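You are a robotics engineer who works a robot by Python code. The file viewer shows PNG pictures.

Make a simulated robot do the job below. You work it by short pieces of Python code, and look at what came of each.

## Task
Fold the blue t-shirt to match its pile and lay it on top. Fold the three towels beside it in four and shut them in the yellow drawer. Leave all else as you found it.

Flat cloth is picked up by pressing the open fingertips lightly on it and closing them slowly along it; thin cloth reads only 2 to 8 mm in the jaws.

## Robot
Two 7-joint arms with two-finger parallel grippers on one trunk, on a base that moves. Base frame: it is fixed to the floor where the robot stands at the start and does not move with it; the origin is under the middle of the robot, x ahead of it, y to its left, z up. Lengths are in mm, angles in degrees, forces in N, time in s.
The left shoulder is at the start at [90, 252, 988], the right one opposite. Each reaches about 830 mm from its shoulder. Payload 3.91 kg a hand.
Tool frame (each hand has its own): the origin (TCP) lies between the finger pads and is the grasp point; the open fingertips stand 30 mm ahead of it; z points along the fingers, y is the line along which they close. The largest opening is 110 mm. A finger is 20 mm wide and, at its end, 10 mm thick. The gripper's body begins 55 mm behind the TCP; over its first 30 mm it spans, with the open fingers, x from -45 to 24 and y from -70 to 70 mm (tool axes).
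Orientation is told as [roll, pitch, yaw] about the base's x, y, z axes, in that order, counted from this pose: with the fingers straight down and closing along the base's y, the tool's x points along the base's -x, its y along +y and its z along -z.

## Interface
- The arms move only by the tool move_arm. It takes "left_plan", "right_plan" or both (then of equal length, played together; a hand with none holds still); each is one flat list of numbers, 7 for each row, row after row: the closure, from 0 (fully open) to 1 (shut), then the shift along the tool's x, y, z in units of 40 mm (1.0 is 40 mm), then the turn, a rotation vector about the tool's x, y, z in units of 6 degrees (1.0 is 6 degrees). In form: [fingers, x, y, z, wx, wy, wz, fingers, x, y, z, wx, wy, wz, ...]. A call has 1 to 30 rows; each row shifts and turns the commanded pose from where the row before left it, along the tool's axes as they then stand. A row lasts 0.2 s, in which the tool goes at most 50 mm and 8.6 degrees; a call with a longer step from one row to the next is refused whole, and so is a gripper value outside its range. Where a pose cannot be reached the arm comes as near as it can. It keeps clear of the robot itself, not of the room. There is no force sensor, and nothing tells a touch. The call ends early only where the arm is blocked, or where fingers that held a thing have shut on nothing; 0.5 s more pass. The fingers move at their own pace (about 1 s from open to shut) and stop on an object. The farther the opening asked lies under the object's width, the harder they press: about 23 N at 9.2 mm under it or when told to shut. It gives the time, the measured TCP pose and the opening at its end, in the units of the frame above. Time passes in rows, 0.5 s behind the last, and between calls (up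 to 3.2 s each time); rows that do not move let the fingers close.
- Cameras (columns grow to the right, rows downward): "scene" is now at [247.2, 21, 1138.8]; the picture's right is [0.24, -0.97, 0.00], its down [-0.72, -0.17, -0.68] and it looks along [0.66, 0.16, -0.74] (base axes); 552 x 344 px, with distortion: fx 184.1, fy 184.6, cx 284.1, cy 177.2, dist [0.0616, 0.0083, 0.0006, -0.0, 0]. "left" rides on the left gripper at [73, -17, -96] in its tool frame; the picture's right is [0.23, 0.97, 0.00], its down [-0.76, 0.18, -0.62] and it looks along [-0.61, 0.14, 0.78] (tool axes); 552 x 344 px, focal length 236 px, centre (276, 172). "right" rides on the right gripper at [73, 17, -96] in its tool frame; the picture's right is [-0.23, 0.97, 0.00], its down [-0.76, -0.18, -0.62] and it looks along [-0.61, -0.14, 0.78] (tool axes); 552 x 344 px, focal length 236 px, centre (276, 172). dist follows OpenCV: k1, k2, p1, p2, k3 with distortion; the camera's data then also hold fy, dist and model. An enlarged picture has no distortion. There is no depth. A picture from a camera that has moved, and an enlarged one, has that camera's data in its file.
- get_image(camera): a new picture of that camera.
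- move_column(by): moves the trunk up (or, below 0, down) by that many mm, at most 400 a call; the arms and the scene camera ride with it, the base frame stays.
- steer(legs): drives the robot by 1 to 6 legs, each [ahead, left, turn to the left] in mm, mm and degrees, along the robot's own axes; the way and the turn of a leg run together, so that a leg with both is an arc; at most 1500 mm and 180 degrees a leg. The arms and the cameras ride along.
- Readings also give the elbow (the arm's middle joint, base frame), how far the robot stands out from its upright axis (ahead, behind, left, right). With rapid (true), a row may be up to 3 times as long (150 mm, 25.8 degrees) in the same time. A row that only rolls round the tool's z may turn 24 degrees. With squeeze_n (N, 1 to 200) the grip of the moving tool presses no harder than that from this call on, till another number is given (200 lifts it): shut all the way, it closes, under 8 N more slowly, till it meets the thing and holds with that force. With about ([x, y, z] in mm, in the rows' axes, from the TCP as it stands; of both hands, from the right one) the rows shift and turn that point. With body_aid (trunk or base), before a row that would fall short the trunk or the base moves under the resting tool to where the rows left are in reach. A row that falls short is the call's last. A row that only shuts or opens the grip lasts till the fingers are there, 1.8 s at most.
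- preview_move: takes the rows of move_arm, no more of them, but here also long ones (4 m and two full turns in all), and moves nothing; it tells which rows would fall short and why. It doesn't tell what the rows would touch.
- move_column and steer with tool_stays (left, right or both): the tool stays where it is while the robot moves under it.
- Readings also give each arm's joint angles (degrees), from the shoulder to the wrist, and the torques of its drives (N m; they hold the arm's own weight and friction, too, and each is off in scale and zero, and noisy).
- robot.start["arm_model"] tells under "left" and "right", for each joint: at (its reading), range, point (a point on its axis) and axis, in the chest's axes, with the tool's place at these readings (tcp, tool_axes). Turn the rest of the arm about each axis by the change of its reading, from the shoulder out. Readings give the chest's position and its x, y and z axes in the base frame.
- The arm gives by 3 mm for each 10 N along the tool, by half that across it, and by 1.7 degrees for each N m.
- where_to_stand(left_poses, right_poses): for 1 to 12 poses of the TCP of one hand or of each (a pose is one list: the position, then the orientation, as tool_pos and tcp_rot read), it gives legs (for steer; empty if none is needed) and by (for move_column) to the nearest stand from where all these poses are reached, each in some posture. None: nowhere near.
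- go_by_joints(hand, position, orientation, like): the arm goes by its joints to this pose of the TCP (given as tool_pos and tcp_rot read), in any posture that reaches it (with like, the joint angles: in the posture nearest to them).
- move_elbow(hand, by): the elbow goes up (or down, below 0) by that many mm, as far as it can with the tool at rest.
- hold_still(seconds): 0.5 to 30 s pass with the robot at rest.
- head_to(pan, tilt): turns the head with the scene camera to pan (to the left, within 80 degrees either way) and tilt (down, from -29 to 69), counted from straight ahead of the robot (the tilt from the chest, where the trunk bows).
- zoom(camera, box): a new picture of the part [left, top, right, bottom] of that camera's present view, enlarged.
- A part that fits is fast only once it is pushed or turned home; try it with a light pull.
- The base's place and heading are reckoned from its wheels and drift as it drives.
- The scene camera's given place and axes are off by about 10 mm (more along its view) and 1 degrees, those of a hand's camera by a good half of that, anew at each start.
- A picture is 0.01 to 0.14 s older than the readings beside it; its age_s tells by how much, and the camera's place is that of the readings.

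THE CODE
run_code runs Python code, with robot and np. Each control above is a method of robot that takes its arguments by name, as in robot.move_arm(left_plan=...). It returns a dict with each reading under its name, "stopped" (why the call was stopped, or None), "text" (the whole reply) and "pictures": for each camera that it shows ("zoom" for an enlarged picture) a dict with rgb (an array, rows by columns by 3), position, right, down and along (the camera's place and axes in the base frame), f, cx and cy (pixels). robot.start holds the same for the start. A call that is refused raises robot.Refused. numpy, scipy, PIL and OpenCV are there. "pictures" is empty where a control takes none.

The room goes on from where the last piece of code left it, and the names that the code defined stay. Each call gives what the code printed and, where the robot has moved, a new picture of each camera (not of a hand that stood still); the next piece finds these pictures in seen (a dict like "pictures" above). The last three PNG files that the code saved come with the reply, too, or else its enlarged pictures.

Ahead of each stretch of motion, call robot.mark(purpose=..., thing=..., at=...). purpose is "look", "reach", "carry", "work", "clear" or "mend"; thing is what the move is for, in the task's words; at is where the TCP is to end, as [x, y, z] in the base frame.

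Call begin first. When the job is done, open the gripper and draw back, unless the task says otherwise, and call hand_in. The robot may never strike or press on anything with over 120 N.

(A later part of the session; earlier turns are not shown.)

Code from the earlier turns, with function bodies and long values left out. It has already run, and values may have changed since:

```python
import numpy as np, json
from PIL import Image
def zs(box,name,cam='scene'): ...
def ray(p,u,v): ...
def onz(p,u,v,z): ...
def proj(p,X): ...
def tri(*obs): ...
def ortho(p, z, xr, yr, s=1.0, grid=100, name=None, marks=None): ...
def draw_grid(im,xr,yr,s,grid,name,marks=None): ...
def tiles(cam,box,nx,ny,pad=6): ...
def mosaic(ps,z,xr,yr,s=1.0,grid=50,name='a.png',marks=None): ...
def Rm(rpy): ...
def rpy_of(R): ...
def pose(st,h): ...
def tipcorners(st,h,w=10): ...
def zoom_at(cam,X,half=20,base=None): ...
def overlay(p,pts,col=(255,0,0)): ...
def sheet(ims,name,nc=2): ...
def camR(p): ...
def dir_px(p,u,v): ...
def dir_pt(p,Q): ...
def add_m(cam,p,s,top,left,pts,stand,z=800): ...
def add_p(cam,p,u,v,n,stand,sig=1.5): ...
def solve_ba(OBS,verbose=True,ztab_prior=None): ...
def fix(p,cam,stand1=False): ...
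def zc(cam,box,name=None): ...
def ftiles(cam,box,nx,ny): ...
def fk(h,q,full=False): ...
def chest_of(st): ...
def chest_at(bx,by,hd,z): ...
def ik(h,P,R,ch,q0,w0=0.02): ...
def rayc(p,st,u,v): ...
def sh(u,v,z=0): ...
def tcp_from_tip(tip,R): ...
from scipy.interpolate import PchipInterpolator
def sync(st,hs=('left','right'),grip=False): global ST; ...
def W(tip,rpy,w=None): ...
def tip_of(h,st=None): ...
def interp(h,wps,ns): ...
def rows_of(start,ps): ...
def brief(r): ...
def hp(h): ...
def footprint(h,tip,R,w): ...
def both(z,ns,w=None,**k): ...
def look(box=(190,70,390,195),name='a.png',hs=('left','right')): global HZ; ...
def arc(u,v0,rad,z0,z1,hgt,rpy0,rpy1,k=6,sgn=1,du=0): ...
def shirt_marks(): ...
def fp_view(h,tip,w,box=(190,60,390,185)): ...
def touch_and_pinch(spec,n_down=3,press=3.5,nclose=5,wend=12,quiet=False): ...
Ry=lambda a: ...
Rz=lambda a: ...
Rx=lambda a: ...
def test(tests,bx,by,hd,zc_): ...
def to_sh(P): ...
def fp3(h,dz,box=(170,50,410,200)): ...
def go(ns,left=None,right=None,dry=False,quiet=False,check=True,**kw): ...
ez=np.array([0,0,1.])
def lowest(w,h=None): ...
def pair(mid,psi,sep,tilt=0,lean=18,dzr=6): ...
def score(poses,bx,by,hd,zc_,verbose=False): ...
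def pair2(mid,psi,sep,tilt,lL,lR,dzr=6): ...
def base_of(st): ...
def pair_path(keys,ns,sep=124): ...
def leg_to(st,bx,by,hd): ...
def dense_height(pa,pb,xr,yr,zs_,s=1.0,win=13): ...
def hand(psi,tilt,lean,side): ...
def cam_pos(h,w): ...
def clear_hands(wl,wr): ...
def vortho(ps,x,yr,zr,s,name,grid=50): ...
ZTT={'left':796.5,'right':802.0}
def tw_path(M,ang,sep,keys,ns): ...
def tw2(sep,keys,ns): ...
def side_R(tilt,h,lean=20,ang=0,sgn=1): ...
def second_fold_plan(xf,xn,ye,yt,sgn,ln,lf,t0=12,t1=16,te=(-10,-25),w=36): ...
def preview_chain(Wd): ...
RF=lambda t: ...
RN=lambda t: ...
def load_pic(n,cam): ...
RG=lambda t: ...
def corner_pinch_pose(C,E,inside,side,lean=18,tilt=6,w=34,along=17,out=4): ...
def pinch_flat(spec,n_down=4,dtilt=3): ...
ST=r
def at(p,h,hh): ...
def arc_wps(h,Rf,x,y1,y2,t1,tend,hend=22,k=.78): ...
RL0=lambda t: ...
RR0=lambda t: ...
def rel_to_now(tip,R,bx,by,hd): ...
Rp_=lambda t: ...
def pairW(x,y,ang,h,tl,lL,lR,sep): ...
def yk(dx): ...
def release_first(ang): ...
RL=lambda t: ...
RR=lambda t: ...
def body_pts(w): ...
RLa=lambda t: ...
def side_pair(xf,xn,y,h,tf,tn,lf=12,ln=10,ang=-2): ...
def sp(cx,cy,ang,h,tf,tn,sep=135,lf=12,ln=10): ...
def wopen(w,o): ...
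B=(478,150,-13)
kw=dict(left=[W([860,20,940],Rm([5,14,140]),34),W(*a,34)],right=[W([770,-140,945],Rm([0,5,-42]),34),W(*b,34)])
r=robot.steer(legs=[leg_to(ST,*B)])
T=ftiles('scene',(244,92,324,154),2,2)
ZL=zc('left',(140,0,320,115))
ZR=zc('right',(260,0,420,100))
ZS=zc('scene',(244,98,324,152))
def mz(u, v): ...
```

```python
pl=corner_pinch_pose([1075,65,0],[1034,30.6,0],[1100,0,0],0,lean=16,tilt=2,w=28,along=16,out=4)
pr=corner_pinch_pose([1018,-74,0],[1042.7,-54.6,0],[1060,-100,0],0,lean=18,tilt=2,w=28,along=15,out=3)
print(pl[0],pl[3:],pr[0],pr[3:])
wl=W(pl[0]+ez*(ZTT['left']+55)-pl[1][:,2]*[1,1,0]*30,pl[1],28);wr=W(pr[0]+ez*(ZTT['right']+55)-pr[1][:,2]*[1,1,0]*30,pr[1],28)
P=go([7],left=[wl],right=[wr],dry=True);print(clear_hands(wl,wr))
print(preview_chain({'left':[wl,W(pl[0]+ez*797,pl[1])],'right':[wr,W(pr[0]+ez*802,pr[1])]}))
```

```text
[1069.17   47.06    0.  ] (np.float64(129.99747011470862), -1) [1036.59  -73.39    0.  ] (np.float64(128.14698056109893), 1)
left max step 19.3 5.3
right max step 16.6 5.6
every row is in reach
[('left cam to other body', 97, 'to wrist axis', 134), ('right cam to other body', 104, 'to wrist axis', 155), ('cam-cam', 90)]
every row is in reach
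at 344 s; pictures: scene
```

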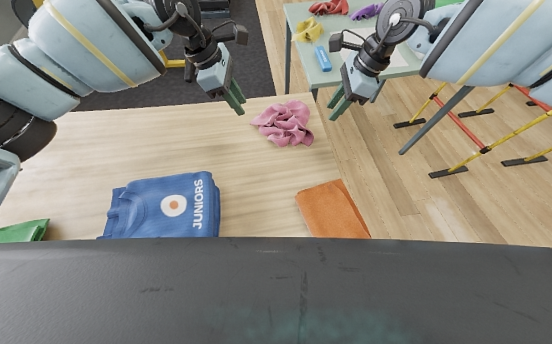

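```python
robot.mark(purpose='reach',thing='pink towel',at=[1075,52,830])
r=go([7],left=[wl],right=[wr])
zl_=zc('left',(190,50,390,175));zr_=zc('right',(170,50,370,175))
sheet([overlay(zl_,footprint('left',pl[0]+ez*803,pl[1],28)),overlay(zr_,footprint('right',pr[0]+ez*805,pr[1],28))],'a.png')
```

```text
t=346.0 stopped=None
 left: tip [1074.7   52.8  851.6] err [-0.2 -0.4  0.1] rot [-2.2, 15.7, 39.5] w 27.2 elb [903.0, 319.0, 1093.1] q [ 97   8 -79  47 -92  84 -90] tq [22.91, -0.52, 3.71, 2.07, 0.24, -0.05, 0.09]
 right: tip [1029.3  -78.7  856.7] err [ 0.6 -0.4 -0.3] rot [2.1, 18.1, -141.4] w 29.5 elb [739.0, -307.1, 1135.1] q [ 106   28  -99   85 -100   60    9] tq [18.15, 0.12, 8.82, -0.28, -0.11, -0.37, 0.05] 
 chest [510.1, 137.7, 1183.3]
a.png cell 552 344
at 346 s; pictures: scene, right, left, a.png
```

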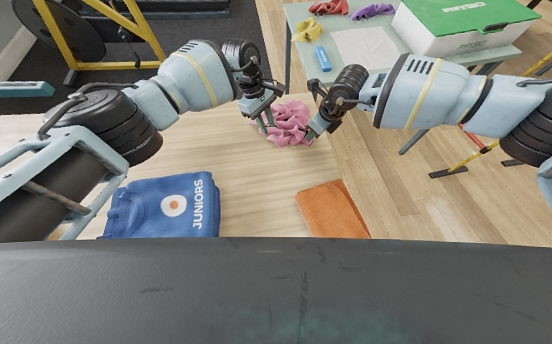

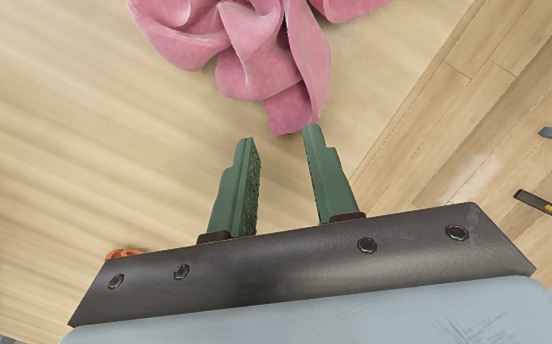

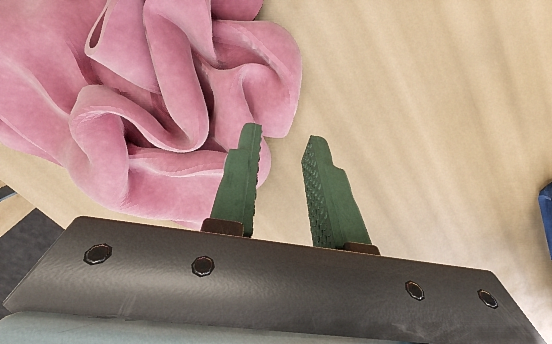

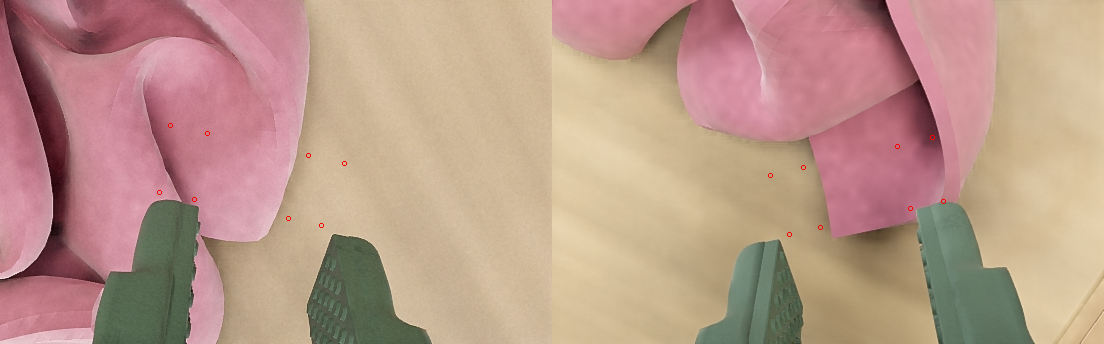

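```python
dl=np.array([-41,-34.4,0]);dl/=np.linalg.norm(dl);dr=np.array([24.7,19.4,0]);dr/=np.linalg.norm(dr)
tL=pl[0]+dl*4+pl[2]*0.5;tR=pr[0]+dr*5+pr[2]*1
RpL=lambda t:hand(pl[3],t,16,-1);RpR=lambda t:hand(pr[3],t,18,1)
r=go([3,1,1],left=[W(tL+ez*812-dl*2,RpL(2),26),W(tL+ez*803,RpL(2)),W(tL+ez*796,RpL(2))],right=[W(tR+ez*818-dr*3,RpR(2),26),W(tR+ez*809,RpR(2)),W(tR+ez*802,RpR(2))])
look((190,70,390,195),'a.png')
```

```text
t=347.2 stopped=None
 left: tip [1066.6   44.9  803.9] err [ 0.8 -0.   7.9] rot [-2.8, 15.6, 39.4] w 26.8 elb [893.2, 303.8, 1069.8] q [ 93   5 -80  42 -93  79 -93] tq [14.8, -1.81, 1.46, 1.47, -0.04, -0.23, 0.11]
 right: tip [1039.7  -68.8  808.3] err [-0.2  0.7  6.3] rot [2.5, 18.3, -141.3] w 26.8 elb [749.0, -285.0, 1109.3] q [ 102   23 -101   78 -102   55    7] tq [12.37, -1.27, 3.74, 0.27, 0.09, -0.23, 0.16] 
 chest [507.1, 138.5, 1183.7]
a.png cell 552 344
at 347 s; pictures: scene, right, left, a.png
```

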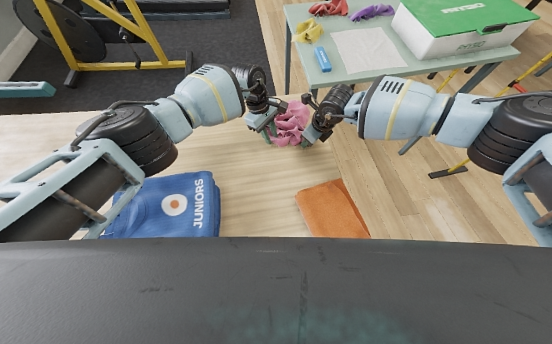

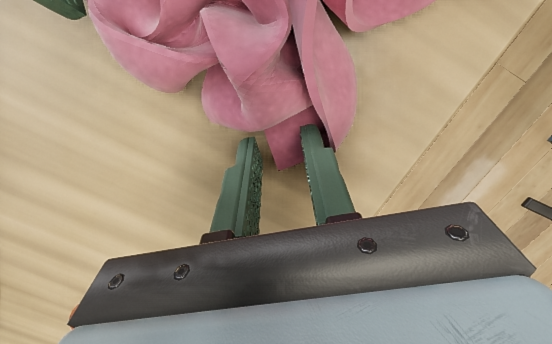

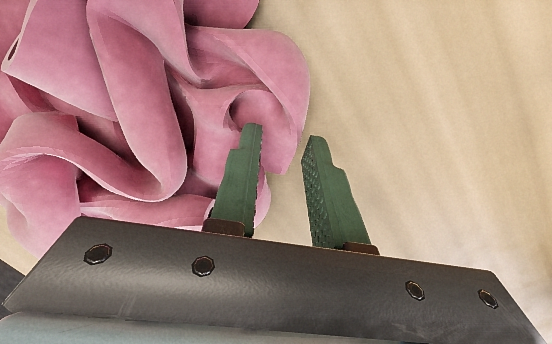

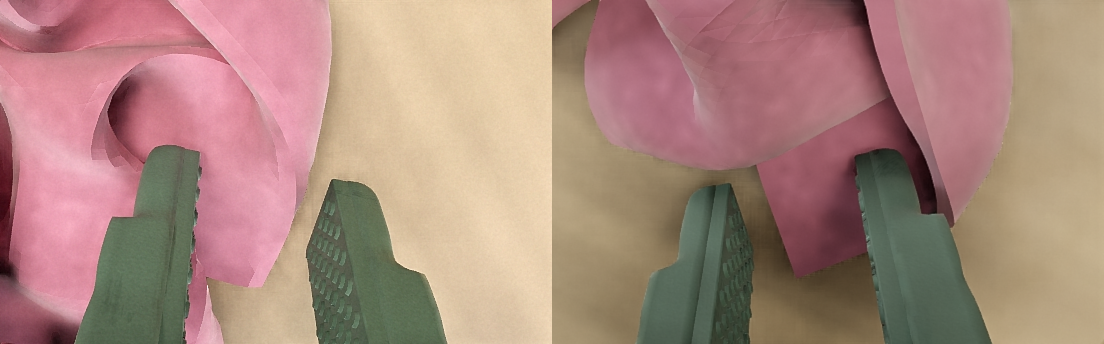

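```python
NL,NR=pl[2],pr[2]
r=go([4,1,1],left=[W(tL-NL*6+ez*799,RpL(7),12),W(tL-NL*9+ez*799,RpL(8),0),None],right=[W(tR-NR*5+ez*803.5,RpR(5),12),W(tR-NR*7+ez*803.5,RpR(6),0),None])
look((200,85,380,197),'a.png')
```

```text
t=349.0 stopped=None
 left: tip [1071.5   37.9  803.7] err [-0.1 -0.1  4.7] rot [-8.7, 15.7, 37.5] w 6.5 elb [894.9, 325.1, 1062.9] q [ 92   8 -79  49 -94  74 -92] tq [17.81, -0.82, 2.42, 1.31, -0.19, -0.37, 0.05]
 right: tip [1044.   -73.1  808.7] err [-0.3  1.9  5.2] rot [6.4, 18.2, -139.6] w 7.8 elb [750.0, -283.9, 1112.9] q [ 102   23 -102   79 -106   55   10] tq [14.37, 1.29, 4.52, -1.25, -0.41, 0.22, 0.14] 
 chest [508.3, 138.4, 1183.0]
a.png cell 552 344
at 349 s; pictures: scene, right, left, a.png
```

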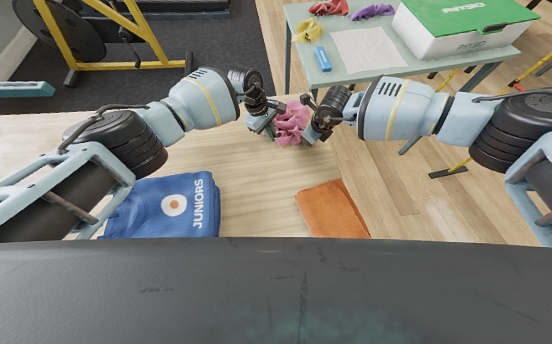

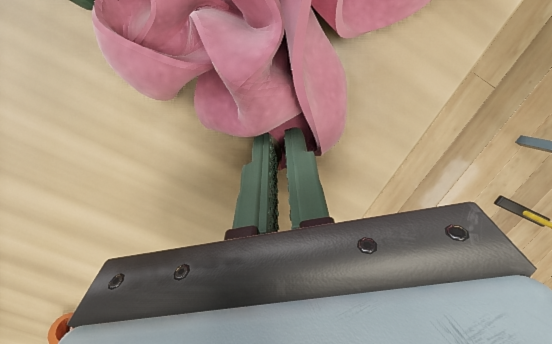

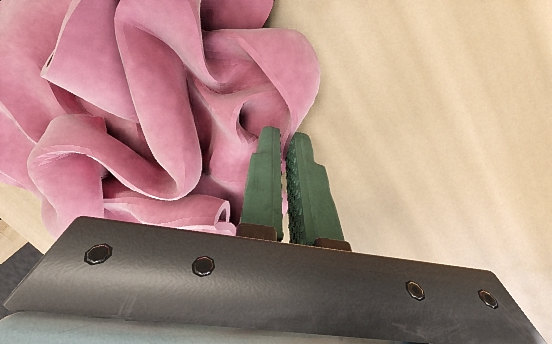

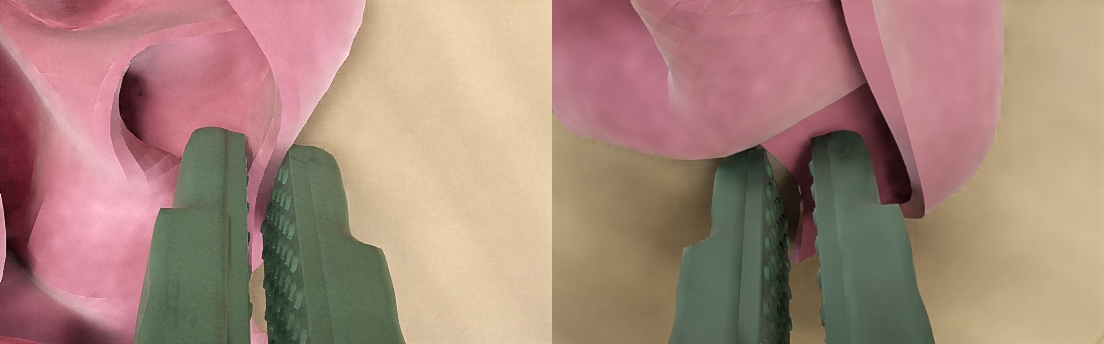

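```python
z1=zc('right',(240,115,330,180));z2=zc('scene',(285,115,335,155));z3=zc('left',(240,110,330,180))
sheet([z1['rgb'],z2['rgb'],z3['rgb']],'a.png')
```

```text
a.png cell 552 347
at 349 s; pictures: a.png
```

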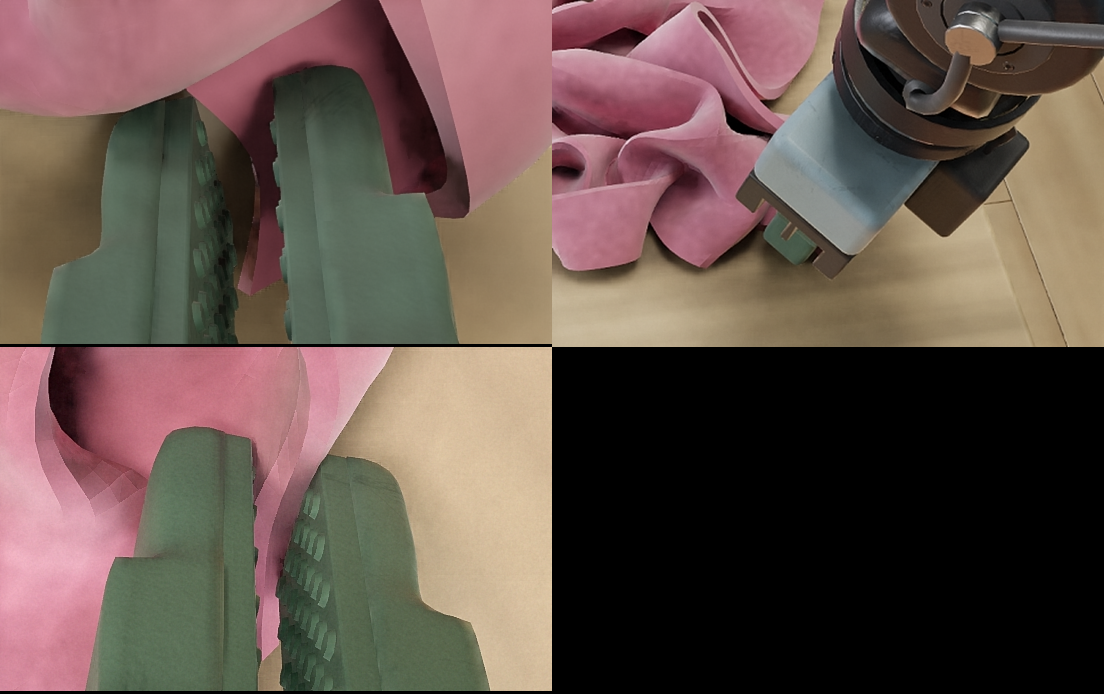

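```python
robot.mark(purpose='mend',thing='pink towel',at=[1036,-80,845])
RpR=lambda t,l=10:hand(pr[3],t,l,1)
r=go([4],right=[W(tR-NR*3-dr*2+ez*822,RpR(1),36)])
sheet([fp3('right',16,(190,70,390,195)),zc('scene',(275,105,335,155))['rgb']],'a.png')
```

```text
t=350.7 stopped=None
 left: tip [1072.3   37.4  803.8] err [ 0.7 -0.6  4.8] rot [-8.8, 15.7, 37.4] w 6.5 elb [894.9, 325.1, 1062.9] q [ 92   8 -79  49 -94  74 -92] tq [17.96, -0.76, 2.14, 1.31, -0.14, -0.25, 0.09]
 right: tip [1039.7  -73.9  821.6] err [-0.5 -0.8 -0.4] rot [1.2, 10.0, -141.5] w 36.0 elb [762.9, -263.9, 1120.9] q [ 104   19 -101   72  -95   65    3] tq [19.11, -0.15, 7.25, -0.41, -0.3, -0.36, 0.08] 
 chest [509.1, 137.7, 1183.3]
a.png cell 552 347
at 351 s; pictures: scene, right, a.png
```

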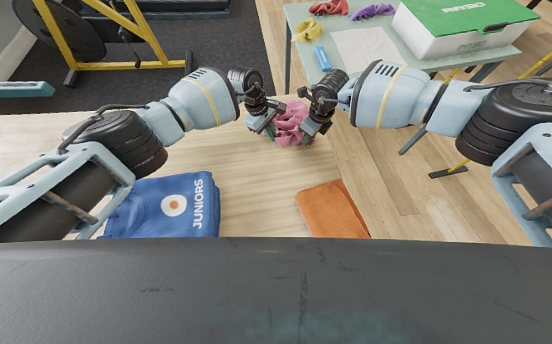

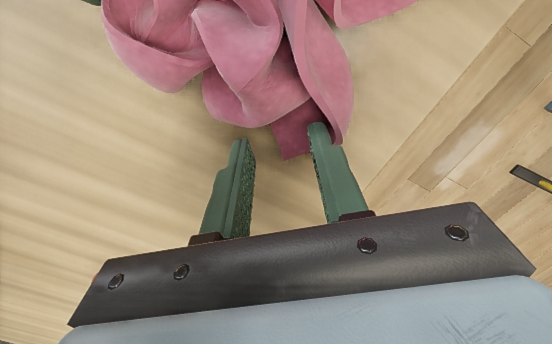

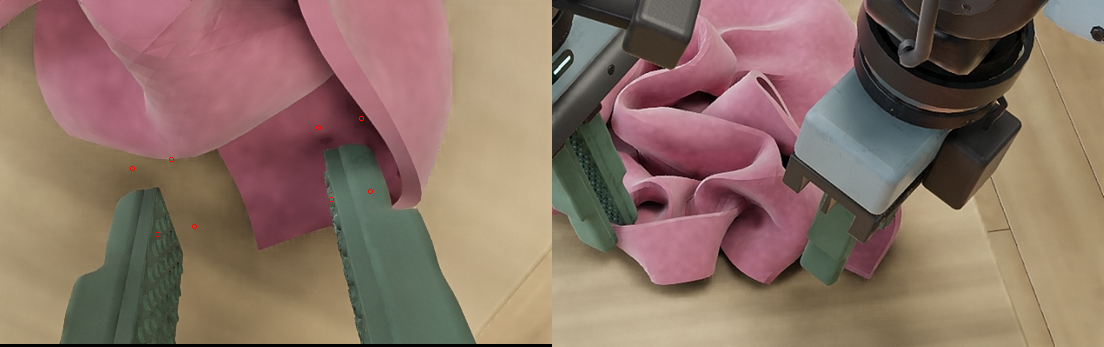

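```python
t0=tip_of('right');t0[2]=0
d_=NR*22-dr*10
r=go([2,3,2,2],right=[W(t0+ez*805,RpR(-4),38),W(t0+d_+ez*805,RpR(-4)),W(t0+d_+ez*824,RpR(-1)),W(t0+d_-NR*14+ez*826,RpR(1))])
sheet([fp3('right',20,(190,70,390,195)),zc('scene',(275,105,335,155))['rgb']],'a.png')
```

```text
t=353.0 stopped=None
 left: tip [1072.4   37.3  803.6] err [ 0.8 -0.7  4.6] rot [-8.8, 15.7, 37.4] w 6.5 elb [895.0, 325.1, 1063.9] q [ 92   8 -79  49 -94  74 -92] tq [18.06, -1.02, 2.21, 1.38, -0.14, -0.22, 0.09]
 right: tip [1027.7  -74.6  825.8] err [ 0.3 -1.6 -0.2] rot [1.1, 10.3, -141.5] w 39.0 elb [759.0, -274.9, 1126.9] q [ 105   21 -102   76  -96   64    5] tq [18.28, -1.17, 7.61, -0.3, -0.16, -0.1, 0.08] 
 chest [509.0, 137.9, 1184.0]
a.png cell 552 347
at 353 s; pictures: scene, right, a.png
```

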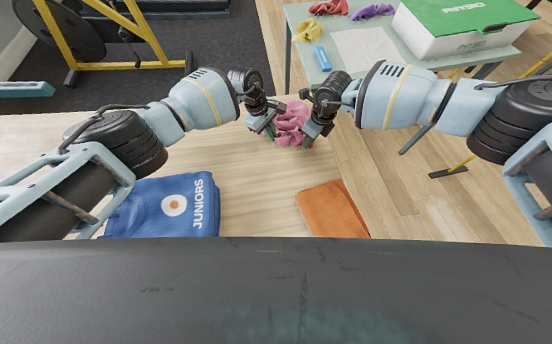

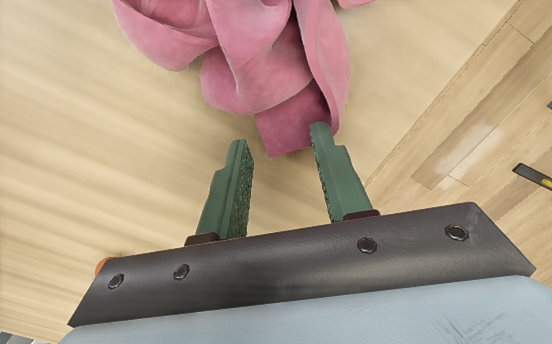

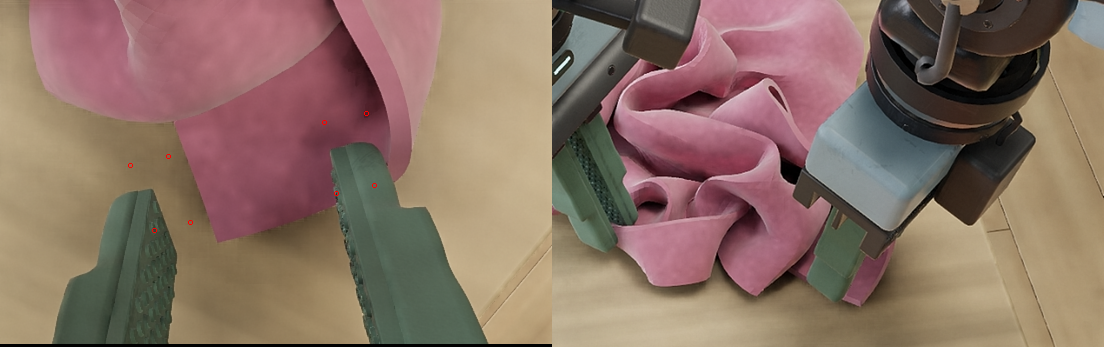

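```python
t0=tip_of('right',ST);t0[2]=0;t0=t0+dr*3-NR*1.5
r=go([2,1],right=[W(t0+ez*809,RpR(1),39),W(t0+ez*801.5,RpR(1))],quiet=True);print((tip_of('right',r)-tip_of('right')).round(1))
r=go([5,1,1],right=[W(t0-NR*7+ez*801.5,RpR(3),12),W(t0-NR*9+ez*801.5,RpR(4),0),None])
sheet([zc('right',(200,85,380,197))['rgb']],'a.png')
```

```text
[ 0.2 -0.5  6. ]
t=355.6 stopped=None
 left: tip [1072.    37.5  804. ] err [ 0.5 -0.4  5. ] rot [-8.9, 15.7, 37.4] w 6.8 elb [895.0, 325.1, 1063.9] q [ 92   8 -79  49 -94  74 -92] tq [17.66, -1.3, 2.18, 1.1, -0.03, 0.04, 0.04]
 right: tip [1037.1  -80.4  807.6] err [0.6 0.6 6.1] rot [4.3, 10.3, -141.3] w 4.0 elb [761.0, -265.9, 1118.0] q [ 104   20 -103   73  -99   62    6] tq [13.68, 0.6, 3.57, -1.29, -0.41, -0.09, 0.09] 
 chest [507.9, 138.5, 1183.9]
a.png cell 552 344
at 356 s; pictures: scene, right, a.png
```

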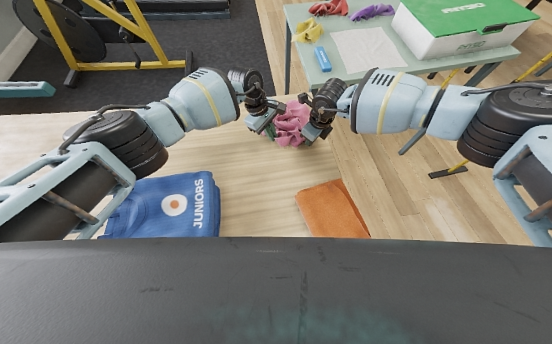

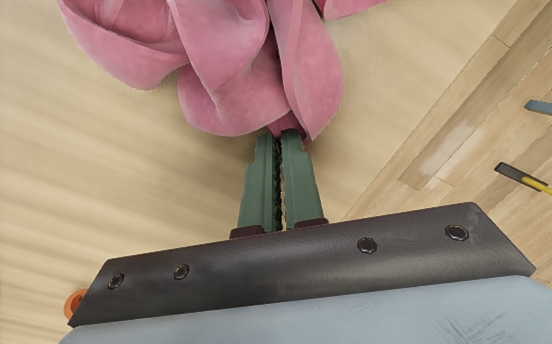

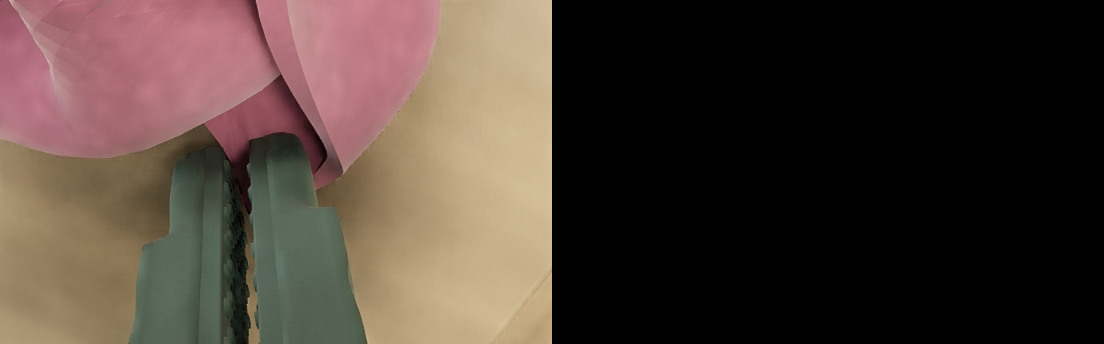

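```python
robot.mark(purpose='work',thing='pink towel',at=[1060,60,890])
tl=tip_of('left');tr=tip_of('right')
r=go([4],left=[W(tl+[-4,8,52],hand(140,4,17,-1))],right=[W(tr+[-10,-6,52],hand(138,2,13,1))])
look((170,60,400,203),'a.png')
```

```text
t=356.9 stopped=None
 left: tip [1068.    46.   851.8] err [0.5 0.  0.8] rot [-3.9, 16.9, 49.0] w 5.5 elb [904.1, 343.1, 1084.9] q [ 96  11 -78  56 -93  79 -76] tq [23.21, -0.79, 4.22, 2.53, 0.2, -0.18, 0.02]
 right: tip [1027.3  -87.5  852.6] err [ 0.8 -0.5 -0.9] rot [2.3, 13.0, -131.5] w 3.5 elb [745.9, -297.1, 1138.0] q [ 107   26 -100   80  -94   64   -6] tq [18.42, -0.4, 8.41, -0.32, -0.19, -0.31, 0.15] 
 chest [509.7, 137.8, 1183.6]
a.png cell 552 344
at 358 s; pictures: scene, right, left, a.png
```

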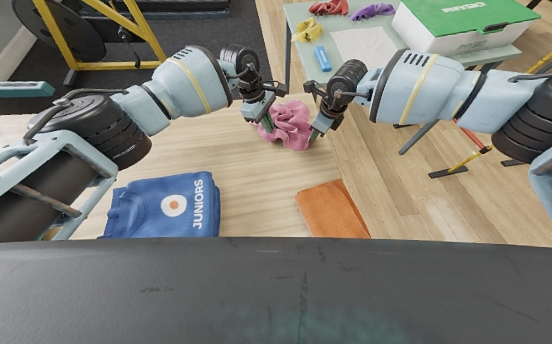

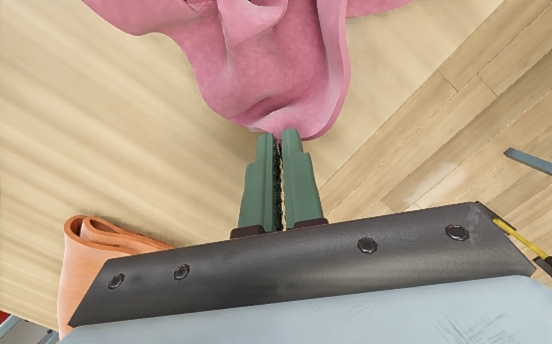

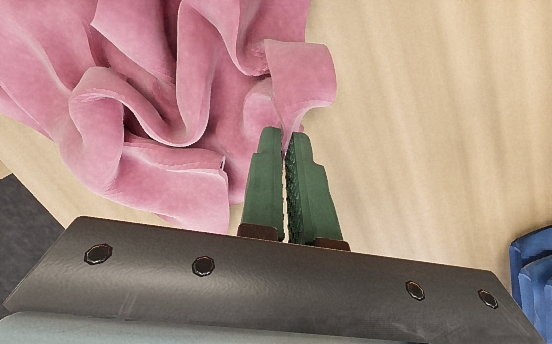

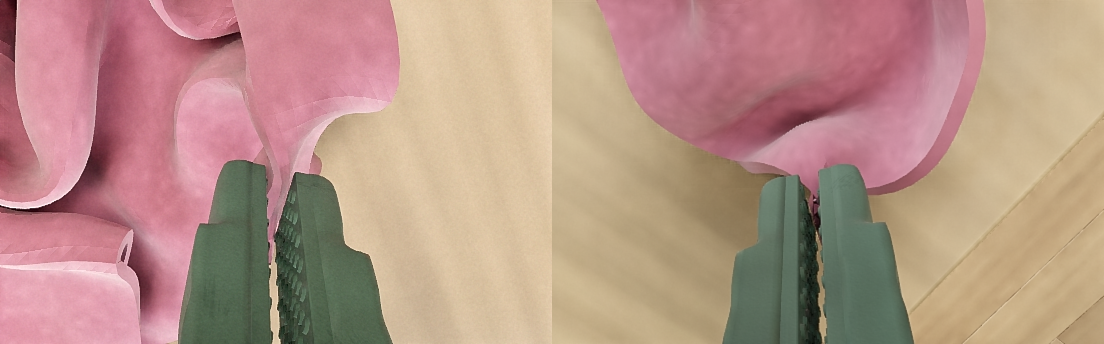

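```python
a1,b1=pairW(1065,-12,-14,170,0,20,18,180);a2,b2=pairW(1088,-4,-6,435,0,24,24,226)
a1=W(a1[0]+30*a1[1][:,2],hand(158,0,20,-1));b1=W(b1[0]+30*b1[1][:,2],hand(158,0,18,1))
r=go([5,10],left=[a1,a2],right=[b1,b2])
```

```text
Traceback (most recent call last):
  File "code189", line 3, in <module>
    r=go([5,10],left=[a1,a2],right=[b1,b2])
  File "code46", line 10, in go
    if 'every row is in reach' not in t: raise RuntimeError('not run: '+t)
                                         ^^^^^^^^^^^^^^^^^^^^^^^^^^^^^^^^^
RuntimeError: not run: right hand would fall short: row 15 (row 15: the arm is stretched; short by 25.0 mm and 2.0 degrees; no clear posture reaches the last pose from here; it does with the base 100.0 mm ahead and 0.0 to the left; it does with the tool turned by [19.0, -22.0, -9.0] degrees about the base axes; with body_aid the robot looks for a place from which the rows are in reach)
at 358 s; pictures: scene
```

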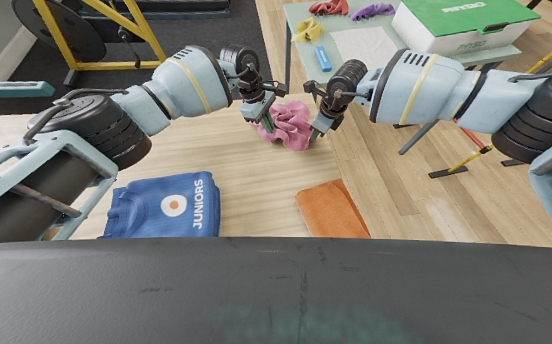

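```python
a2,b2=pairW(1085,-4,-7,432,18,24,24,226)
a1=W(a1[0]+30*a1[1][:,2],hand(158,6,20,-1));b1=W(b1[0]+30*b1[1][:,2],hand(158,6,18,1))
r=go([5,10],left=[a1,a2],right=[b1,b2])
```

```text
t=361.3 stopped=None
 left: tip [1099.4  108.2 1228.6] err [0.6 0.1 0.1] rot [-19.7, 22.6, 75.1] w 3.5 elb [907.1, 422.0, 1253.1] q [125  25 -64  72 -89  93 -38] tq [20.82, -0.57, 4.68, 0.24, -0.04, -0.5, 0.08]
 right: tip [1070.6 -116.7 1233.6] err [-0.7 -0.6 -0.4] rot [19.5, 22.5, -89.2] w 2.0 elb [733.9, -282.9, 1290.9] q [133  24 -80  58 -72  88 -60] tq [18.72, -1.12, 6.67, -0.86, -0.06, -0.66, 0.09] 
 chest [510.4, 137.6, 1182.6]
at 362 s; pictures: scene, right, left
```

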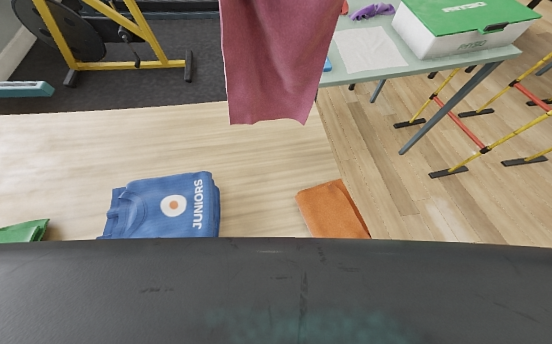

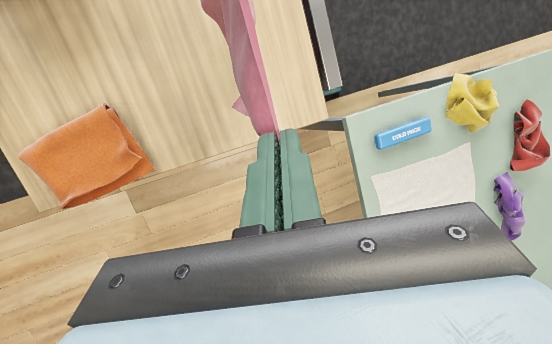

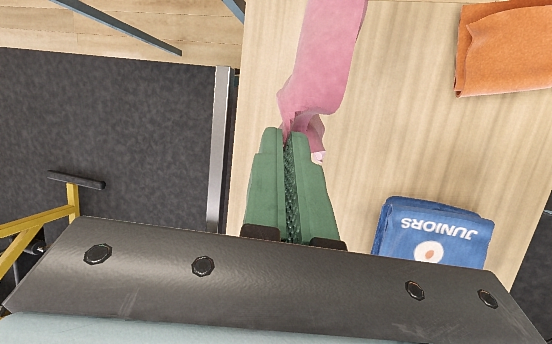

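```python
T=ftiles('scene',(200,0,370,140),2,2)
vortho(T,1085,(-200,200),(780,1150),1.6,'a.png')
z1=zc('left',(220,0,400,180));z2=zc('right',(170,0,350,180))
sheet([z1['rgb'],z2['rgb']],'b.png')
```

```text
b.png cell 552 344
at 367 s; pictures: a.png, b.png
```

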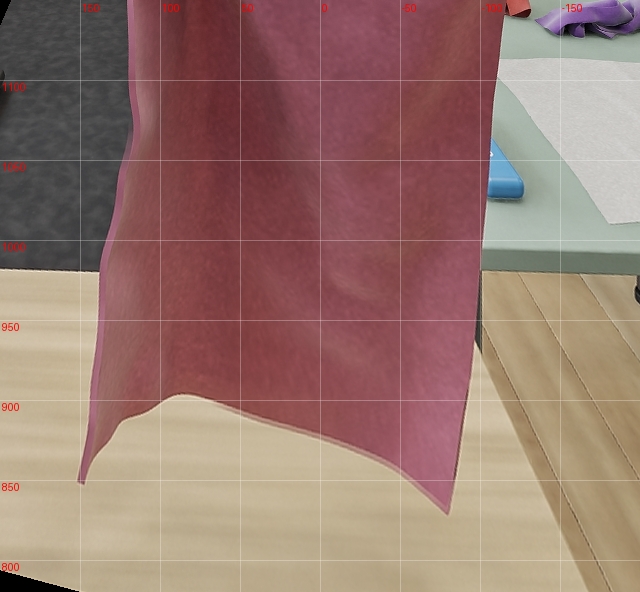

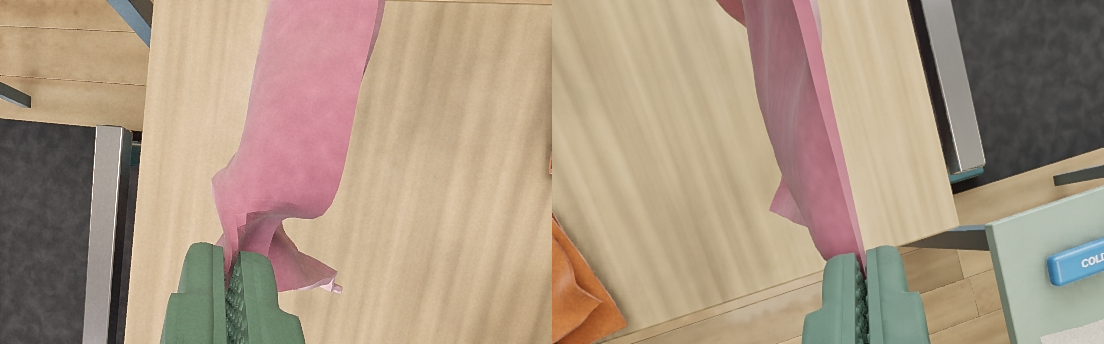

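```python
S=zc('scene',(215,90,325,140));Image.fromarray(S['rgb']).save('a.png')
def vz(u,v,x=1085): X=[x,200-u/1.6,1150-v/1.6];return (S,*proj(S,X)[0])
print(tri((z1,340,290),vz(81,484)),tri((z2,218,210),vz(448,514)))
z3=zc('left',(255,70,345,170));Image.fromarray(z3['rgb']).save('b.png')
```

```text
(array([1040.4,  149. ,  896.6]), [3.9, 3.9]) (array([1064.8,  -69.3,  852.7]), [2.1, 2.1])
at 367 s; pictures: a.png, b.png
```

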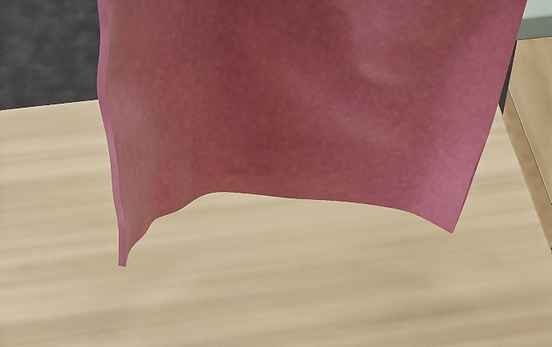

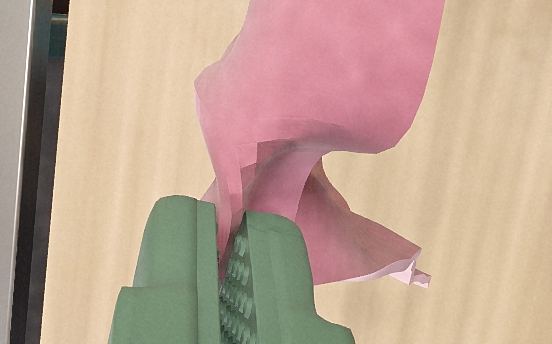

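```python
def tw3(keys,ns):
    "keys: (xL,yL,hL,xR,yR,hR,ang,tiltL,tiltR,leanL,leanR)"
    t=np.concatenate([[0],np.cumsum(ns)]);F=PchipInterpolator(t,np.array(keys,float))(np.arange(1,t[-1]+1));L=[];R=[]
    for xL,yL,hL,xR,yR,hR,ang,tL_,tR_,lL,lR in F:
        L.append(W([xL,yL,hL+ZTT['left']],hand(180+ang,tL_,lL,-1)));R.append(W([xR,yR,hR+ZTT['right']],hand(180+ang,tR_,lR,1)))
    return dict(ns=[1]*len(F),left=L,right=R)
def kk(x,y,ang,hL,hR,tl,sep=240,lL=22,lR=26):
    l=Rz(ang)@[0,1,0];return (x+l[0]*sep/2,y+l[1]*sep/2,hL,x-l[0]*sep/2,y-l[1]*sep/2,hR,ang,tl,tl,lL,lR)
keys=[kk(1085,-4,-7,432,432,18,226,24,24),kk(1092,-14,-3.5,356,394,22),kk(1068,-13,-3,328,366,18),kk(1028,-11,-3,307,345,12)]
robot.mark(purpose='work',thing='pink towel',at=[875,125,970])
r=go(**tw3(keys,[4,2,2]))
T=ftiles('scene',(200,30,370,170),2,2)
mosaic(T,803,(900,1300),(-220,220),1.6,50,'a.png')
z1=zc('left',(220,0,400,180));z2=zc('right',(170,0,350,180))
sheet([z1['rgb'],z2['rgb']],'b.png')
```

```text
t=369.4 stopped=None
 left: tip [1035.   108.5 1103.5] err [ 0.7 -0.4 -0. ] rot [-12.9, 21.5, 82.2] w 3.5 elb [907.9, 464.1, 1185.9] q [113  33 -68  97 -92  88 -18] tq [20.01, -0.52, 5.36, -0.4, -0.02, -0.29, 0.07]
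 right: tip [1021.7 -131.8 1147. ] err [-0. -1.  0.] rot [13.4, 25.4, -87.0] w 2.0 elb [708.0, -339.9, 1237.0] q [124  35 -79  76 -69  85 -59] tq [18.5, -1.29, 7.66, -1.26, 0.06, -0.34, 0.14] 
 chest [510.5, 137.5, 1182.6]
b.png cell 552 344
at 371 s; pictures: scene, right, left, a.png, b.png
```

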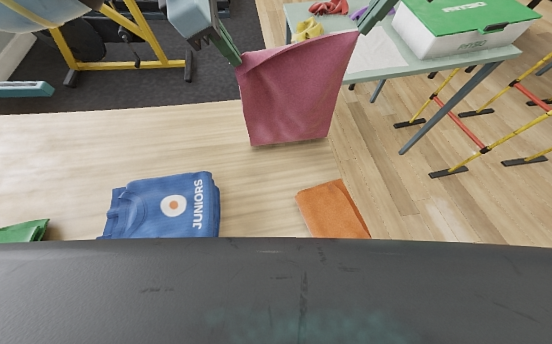

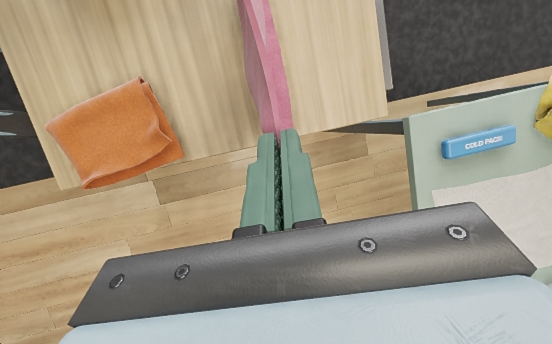

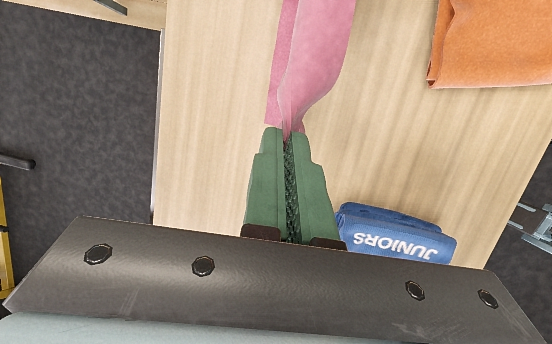

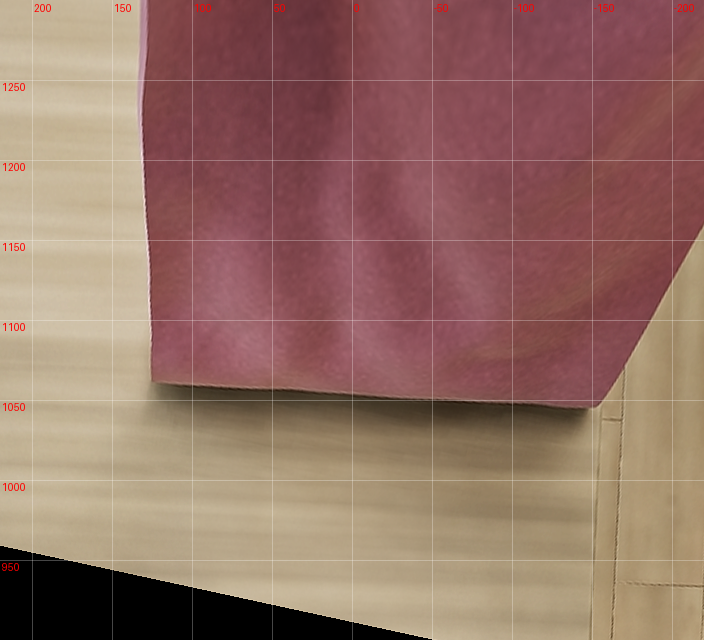

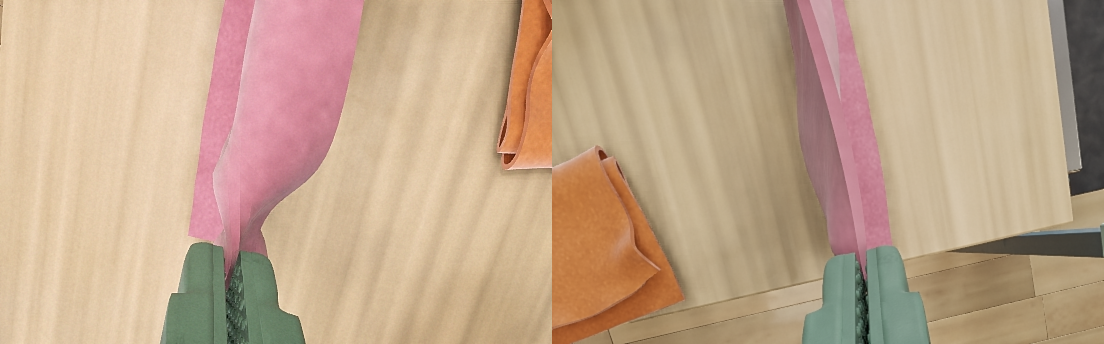

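```python
S=zc('scene',(215,10,385,116));S2=zc('scene',(220,40,290,84))
sheet([S['rgb'],S2['rgb']],'a.png')
print(onz(z1,190,234,803),onz(z2,888-552,240,803))
```

```text
a.png cell 552 347
[1094.13  128.77  803.  ] [1088.27 -130.87  803.  ]
at 371 s; pictures: a.png
```

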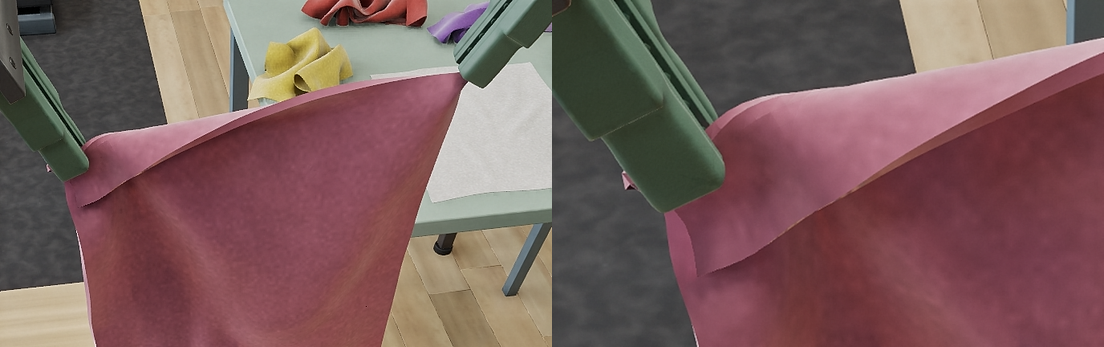

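```python
keys=[kk(1028,-11,-3,307,345,12),kk(982,-2,-3,271,309,7),kk(925,5,-3,210,248,0),kk(874,8,-3,150,188,-6)]
r=go(**tw3(keys,[2,3,3]))
T=ftiles('scene',(200,80,380,230),2,2)
mosaic(T,803,(800,1200),(-220,240),1.8,50,'a.png')
z1=zc('left',(0,0,300,187));z2=zc('right',(252,0,552,187))
sheet([z1['rgb'],z2['rgb']],'b.png')
```

```text
t=373.0 stopped=None
 left: tip [880.6 127.9 947.3] err [0.3 0.1 0.8] rot [6.6, 21.6, 89.7] w 3.5 elb [882.0, 512.1, 1099.2] q [ 95  41 -74 122 -93  79   0] tq [16.02, 0.12, 5.15, 1.03, 0.19, -0.22, 0.04]
 right: tip [ 867.4 -112.   989.5] err [-0.3 -0.2 -0.5] rot [-6.6, 25.9, -95.9] w 2.0 elb [641.0, -400.1, 1173.9] q [112  52 -87 108 -67  77 -44] tq [14.66, -0.38, 8.25, -0.78, 0.3, -0.22, 0.05] 
 chest [510.5, 137.3, 1181.9]
b.png cell 552 344
at 375 s; pictures: scene, right, left, a.png, b.png
```

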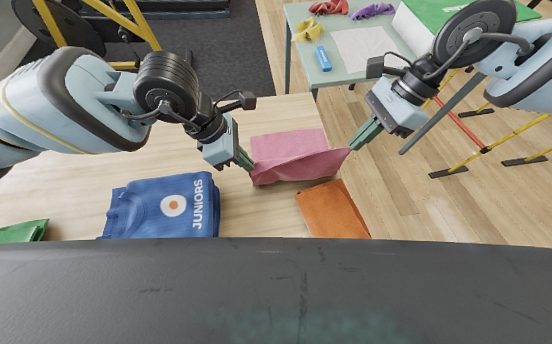

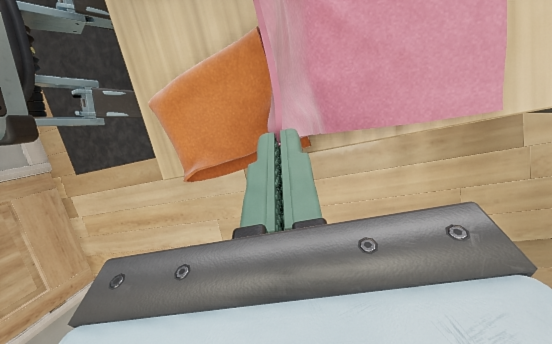

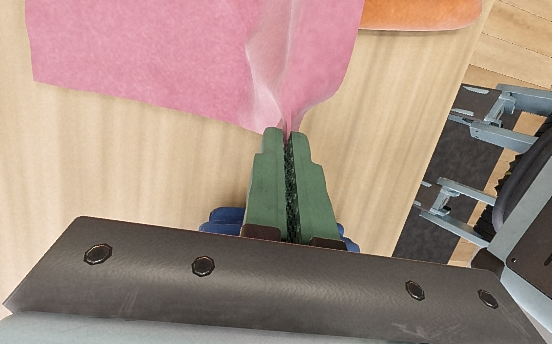

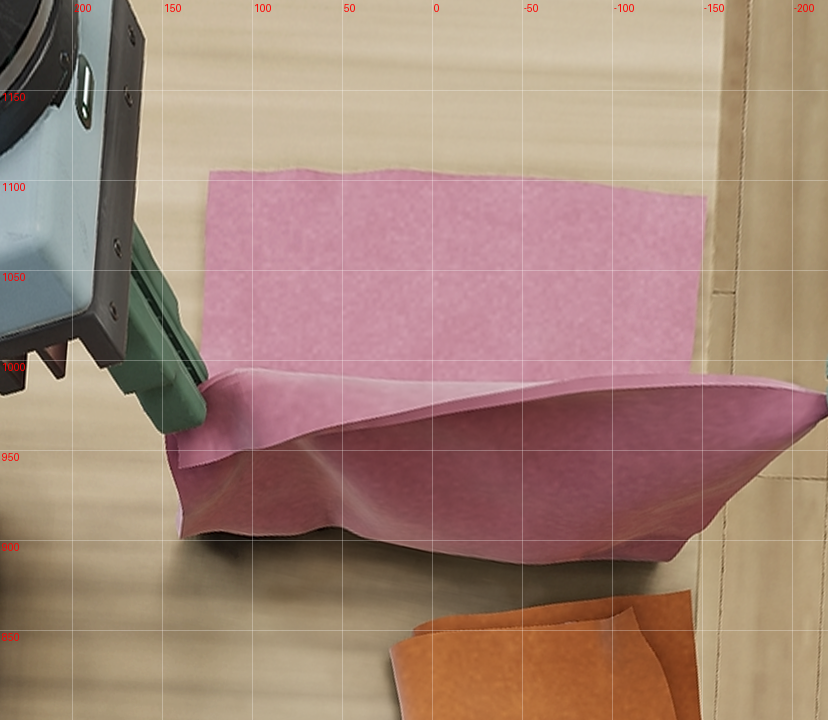

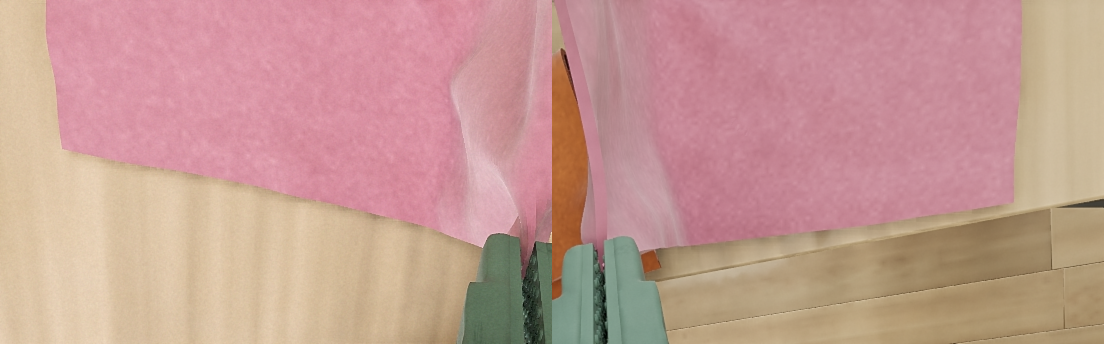

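```python
print(onz(z1,62,150,803),onz(z2,1013-552,204,803))
robot.mark(purpose='work',thing='pink towel',at=[1065,118,840])
k0=kk(874,8,-3,150,188,-6)
keys=[k0,(930,122,142,935,-119,172,-3,-10,-8,22,26),(990,115,105,1005,-128,125,-3,-16,-13,22,26),(1038,109,55,1062,-135,60,-3,-20,-18,22,26),(1054,107,19,1080,-137,15,-3,-22,-20,22,26)]
r=go(**tw3(keys,[3,3,3,2]))
T=ftiles('scene',(200,80,380,230),2,2)
mosaic(T,806,(800,1200),(-220,240),1.8,50,'a.png')
look((150,40,430,215),'b.png')
```

```text
[1094.39  127.04  803.  ] [1091.99 -150.66  803.  ]
Traceback (most recent call last):
  File "code196", line 5, in <module>
    r=go(**tw3(keys,[3,3,3,2]))
  File "code46", line 10, in go
    if 'every row is in reach' not in t: raise RuntimeError('not run: '+t)
                                         ^^^^^^^^^^^^^^^^^^^^^^^^^^^^^^^^^
RuntimeError: not run: right hand would fall short: row 8, 9, 10, 11 (row 8: the arm is stretched; short by 3.0 mm and 0.0 degrees; the last pose is in reach with the trunk moved by -200.0 mm; with body_aid the robot looks for a place from which the rows are in reach)
at 375 s; pictures: scene
```

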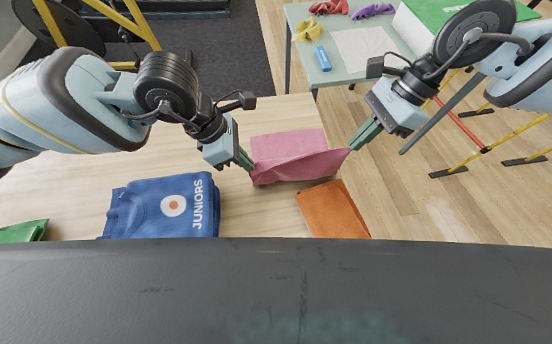

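```python
keys=[k0,(930,122,142,935,-119,172,-3,-9,-4,22,26),(990,115,105,1005,-128,125,-3,-13,-1,22,26),(1037,110,55,1062,-135,60,-3,-15,2,22,26),(1052,108,19,1082,-137,15,-3,-15,3,22,26)]
r=go(**tw3(keys,[3,3,3,2]))
T=ftiles('scene',(200,80,380,230),2,2)
mosaic(T,806,(800,1200),(-220,240),1.8,50,'a.png')
look((150,40,430,215),'b.png')
```

```text
t=377.6 stopped=None
 left: tip [1052.3  108.4  816. ] err [0.3 0.4 0.5] rot [15.8, 21.4, 92.7] w 3.5 elb [894.8, 408.0, 1054.9] q [ 89  22 -75  62 -86  78 -43] tq [21.14, 0.44, 4.06, 2.23, 0.25, -0.03, 0.09]
 right: tip [1082.2 -137.2  816.7] err [ 0.2 -0.2 -0.3] rot [3.1, 26.1, -91.6] w 2.0 elb [767.0, -238.0, 1085.9] q [ 97  15 -85  34 -73  72 -88] tq [20.56, 0.31, 4.67, 0.46, 0.01, -0.25, 0.09] 
 chest [509.9, 137.6, 1183.2]
b.png cell 552 344
at 378 s; pictures: scene, right, left, a.png, b.png
```

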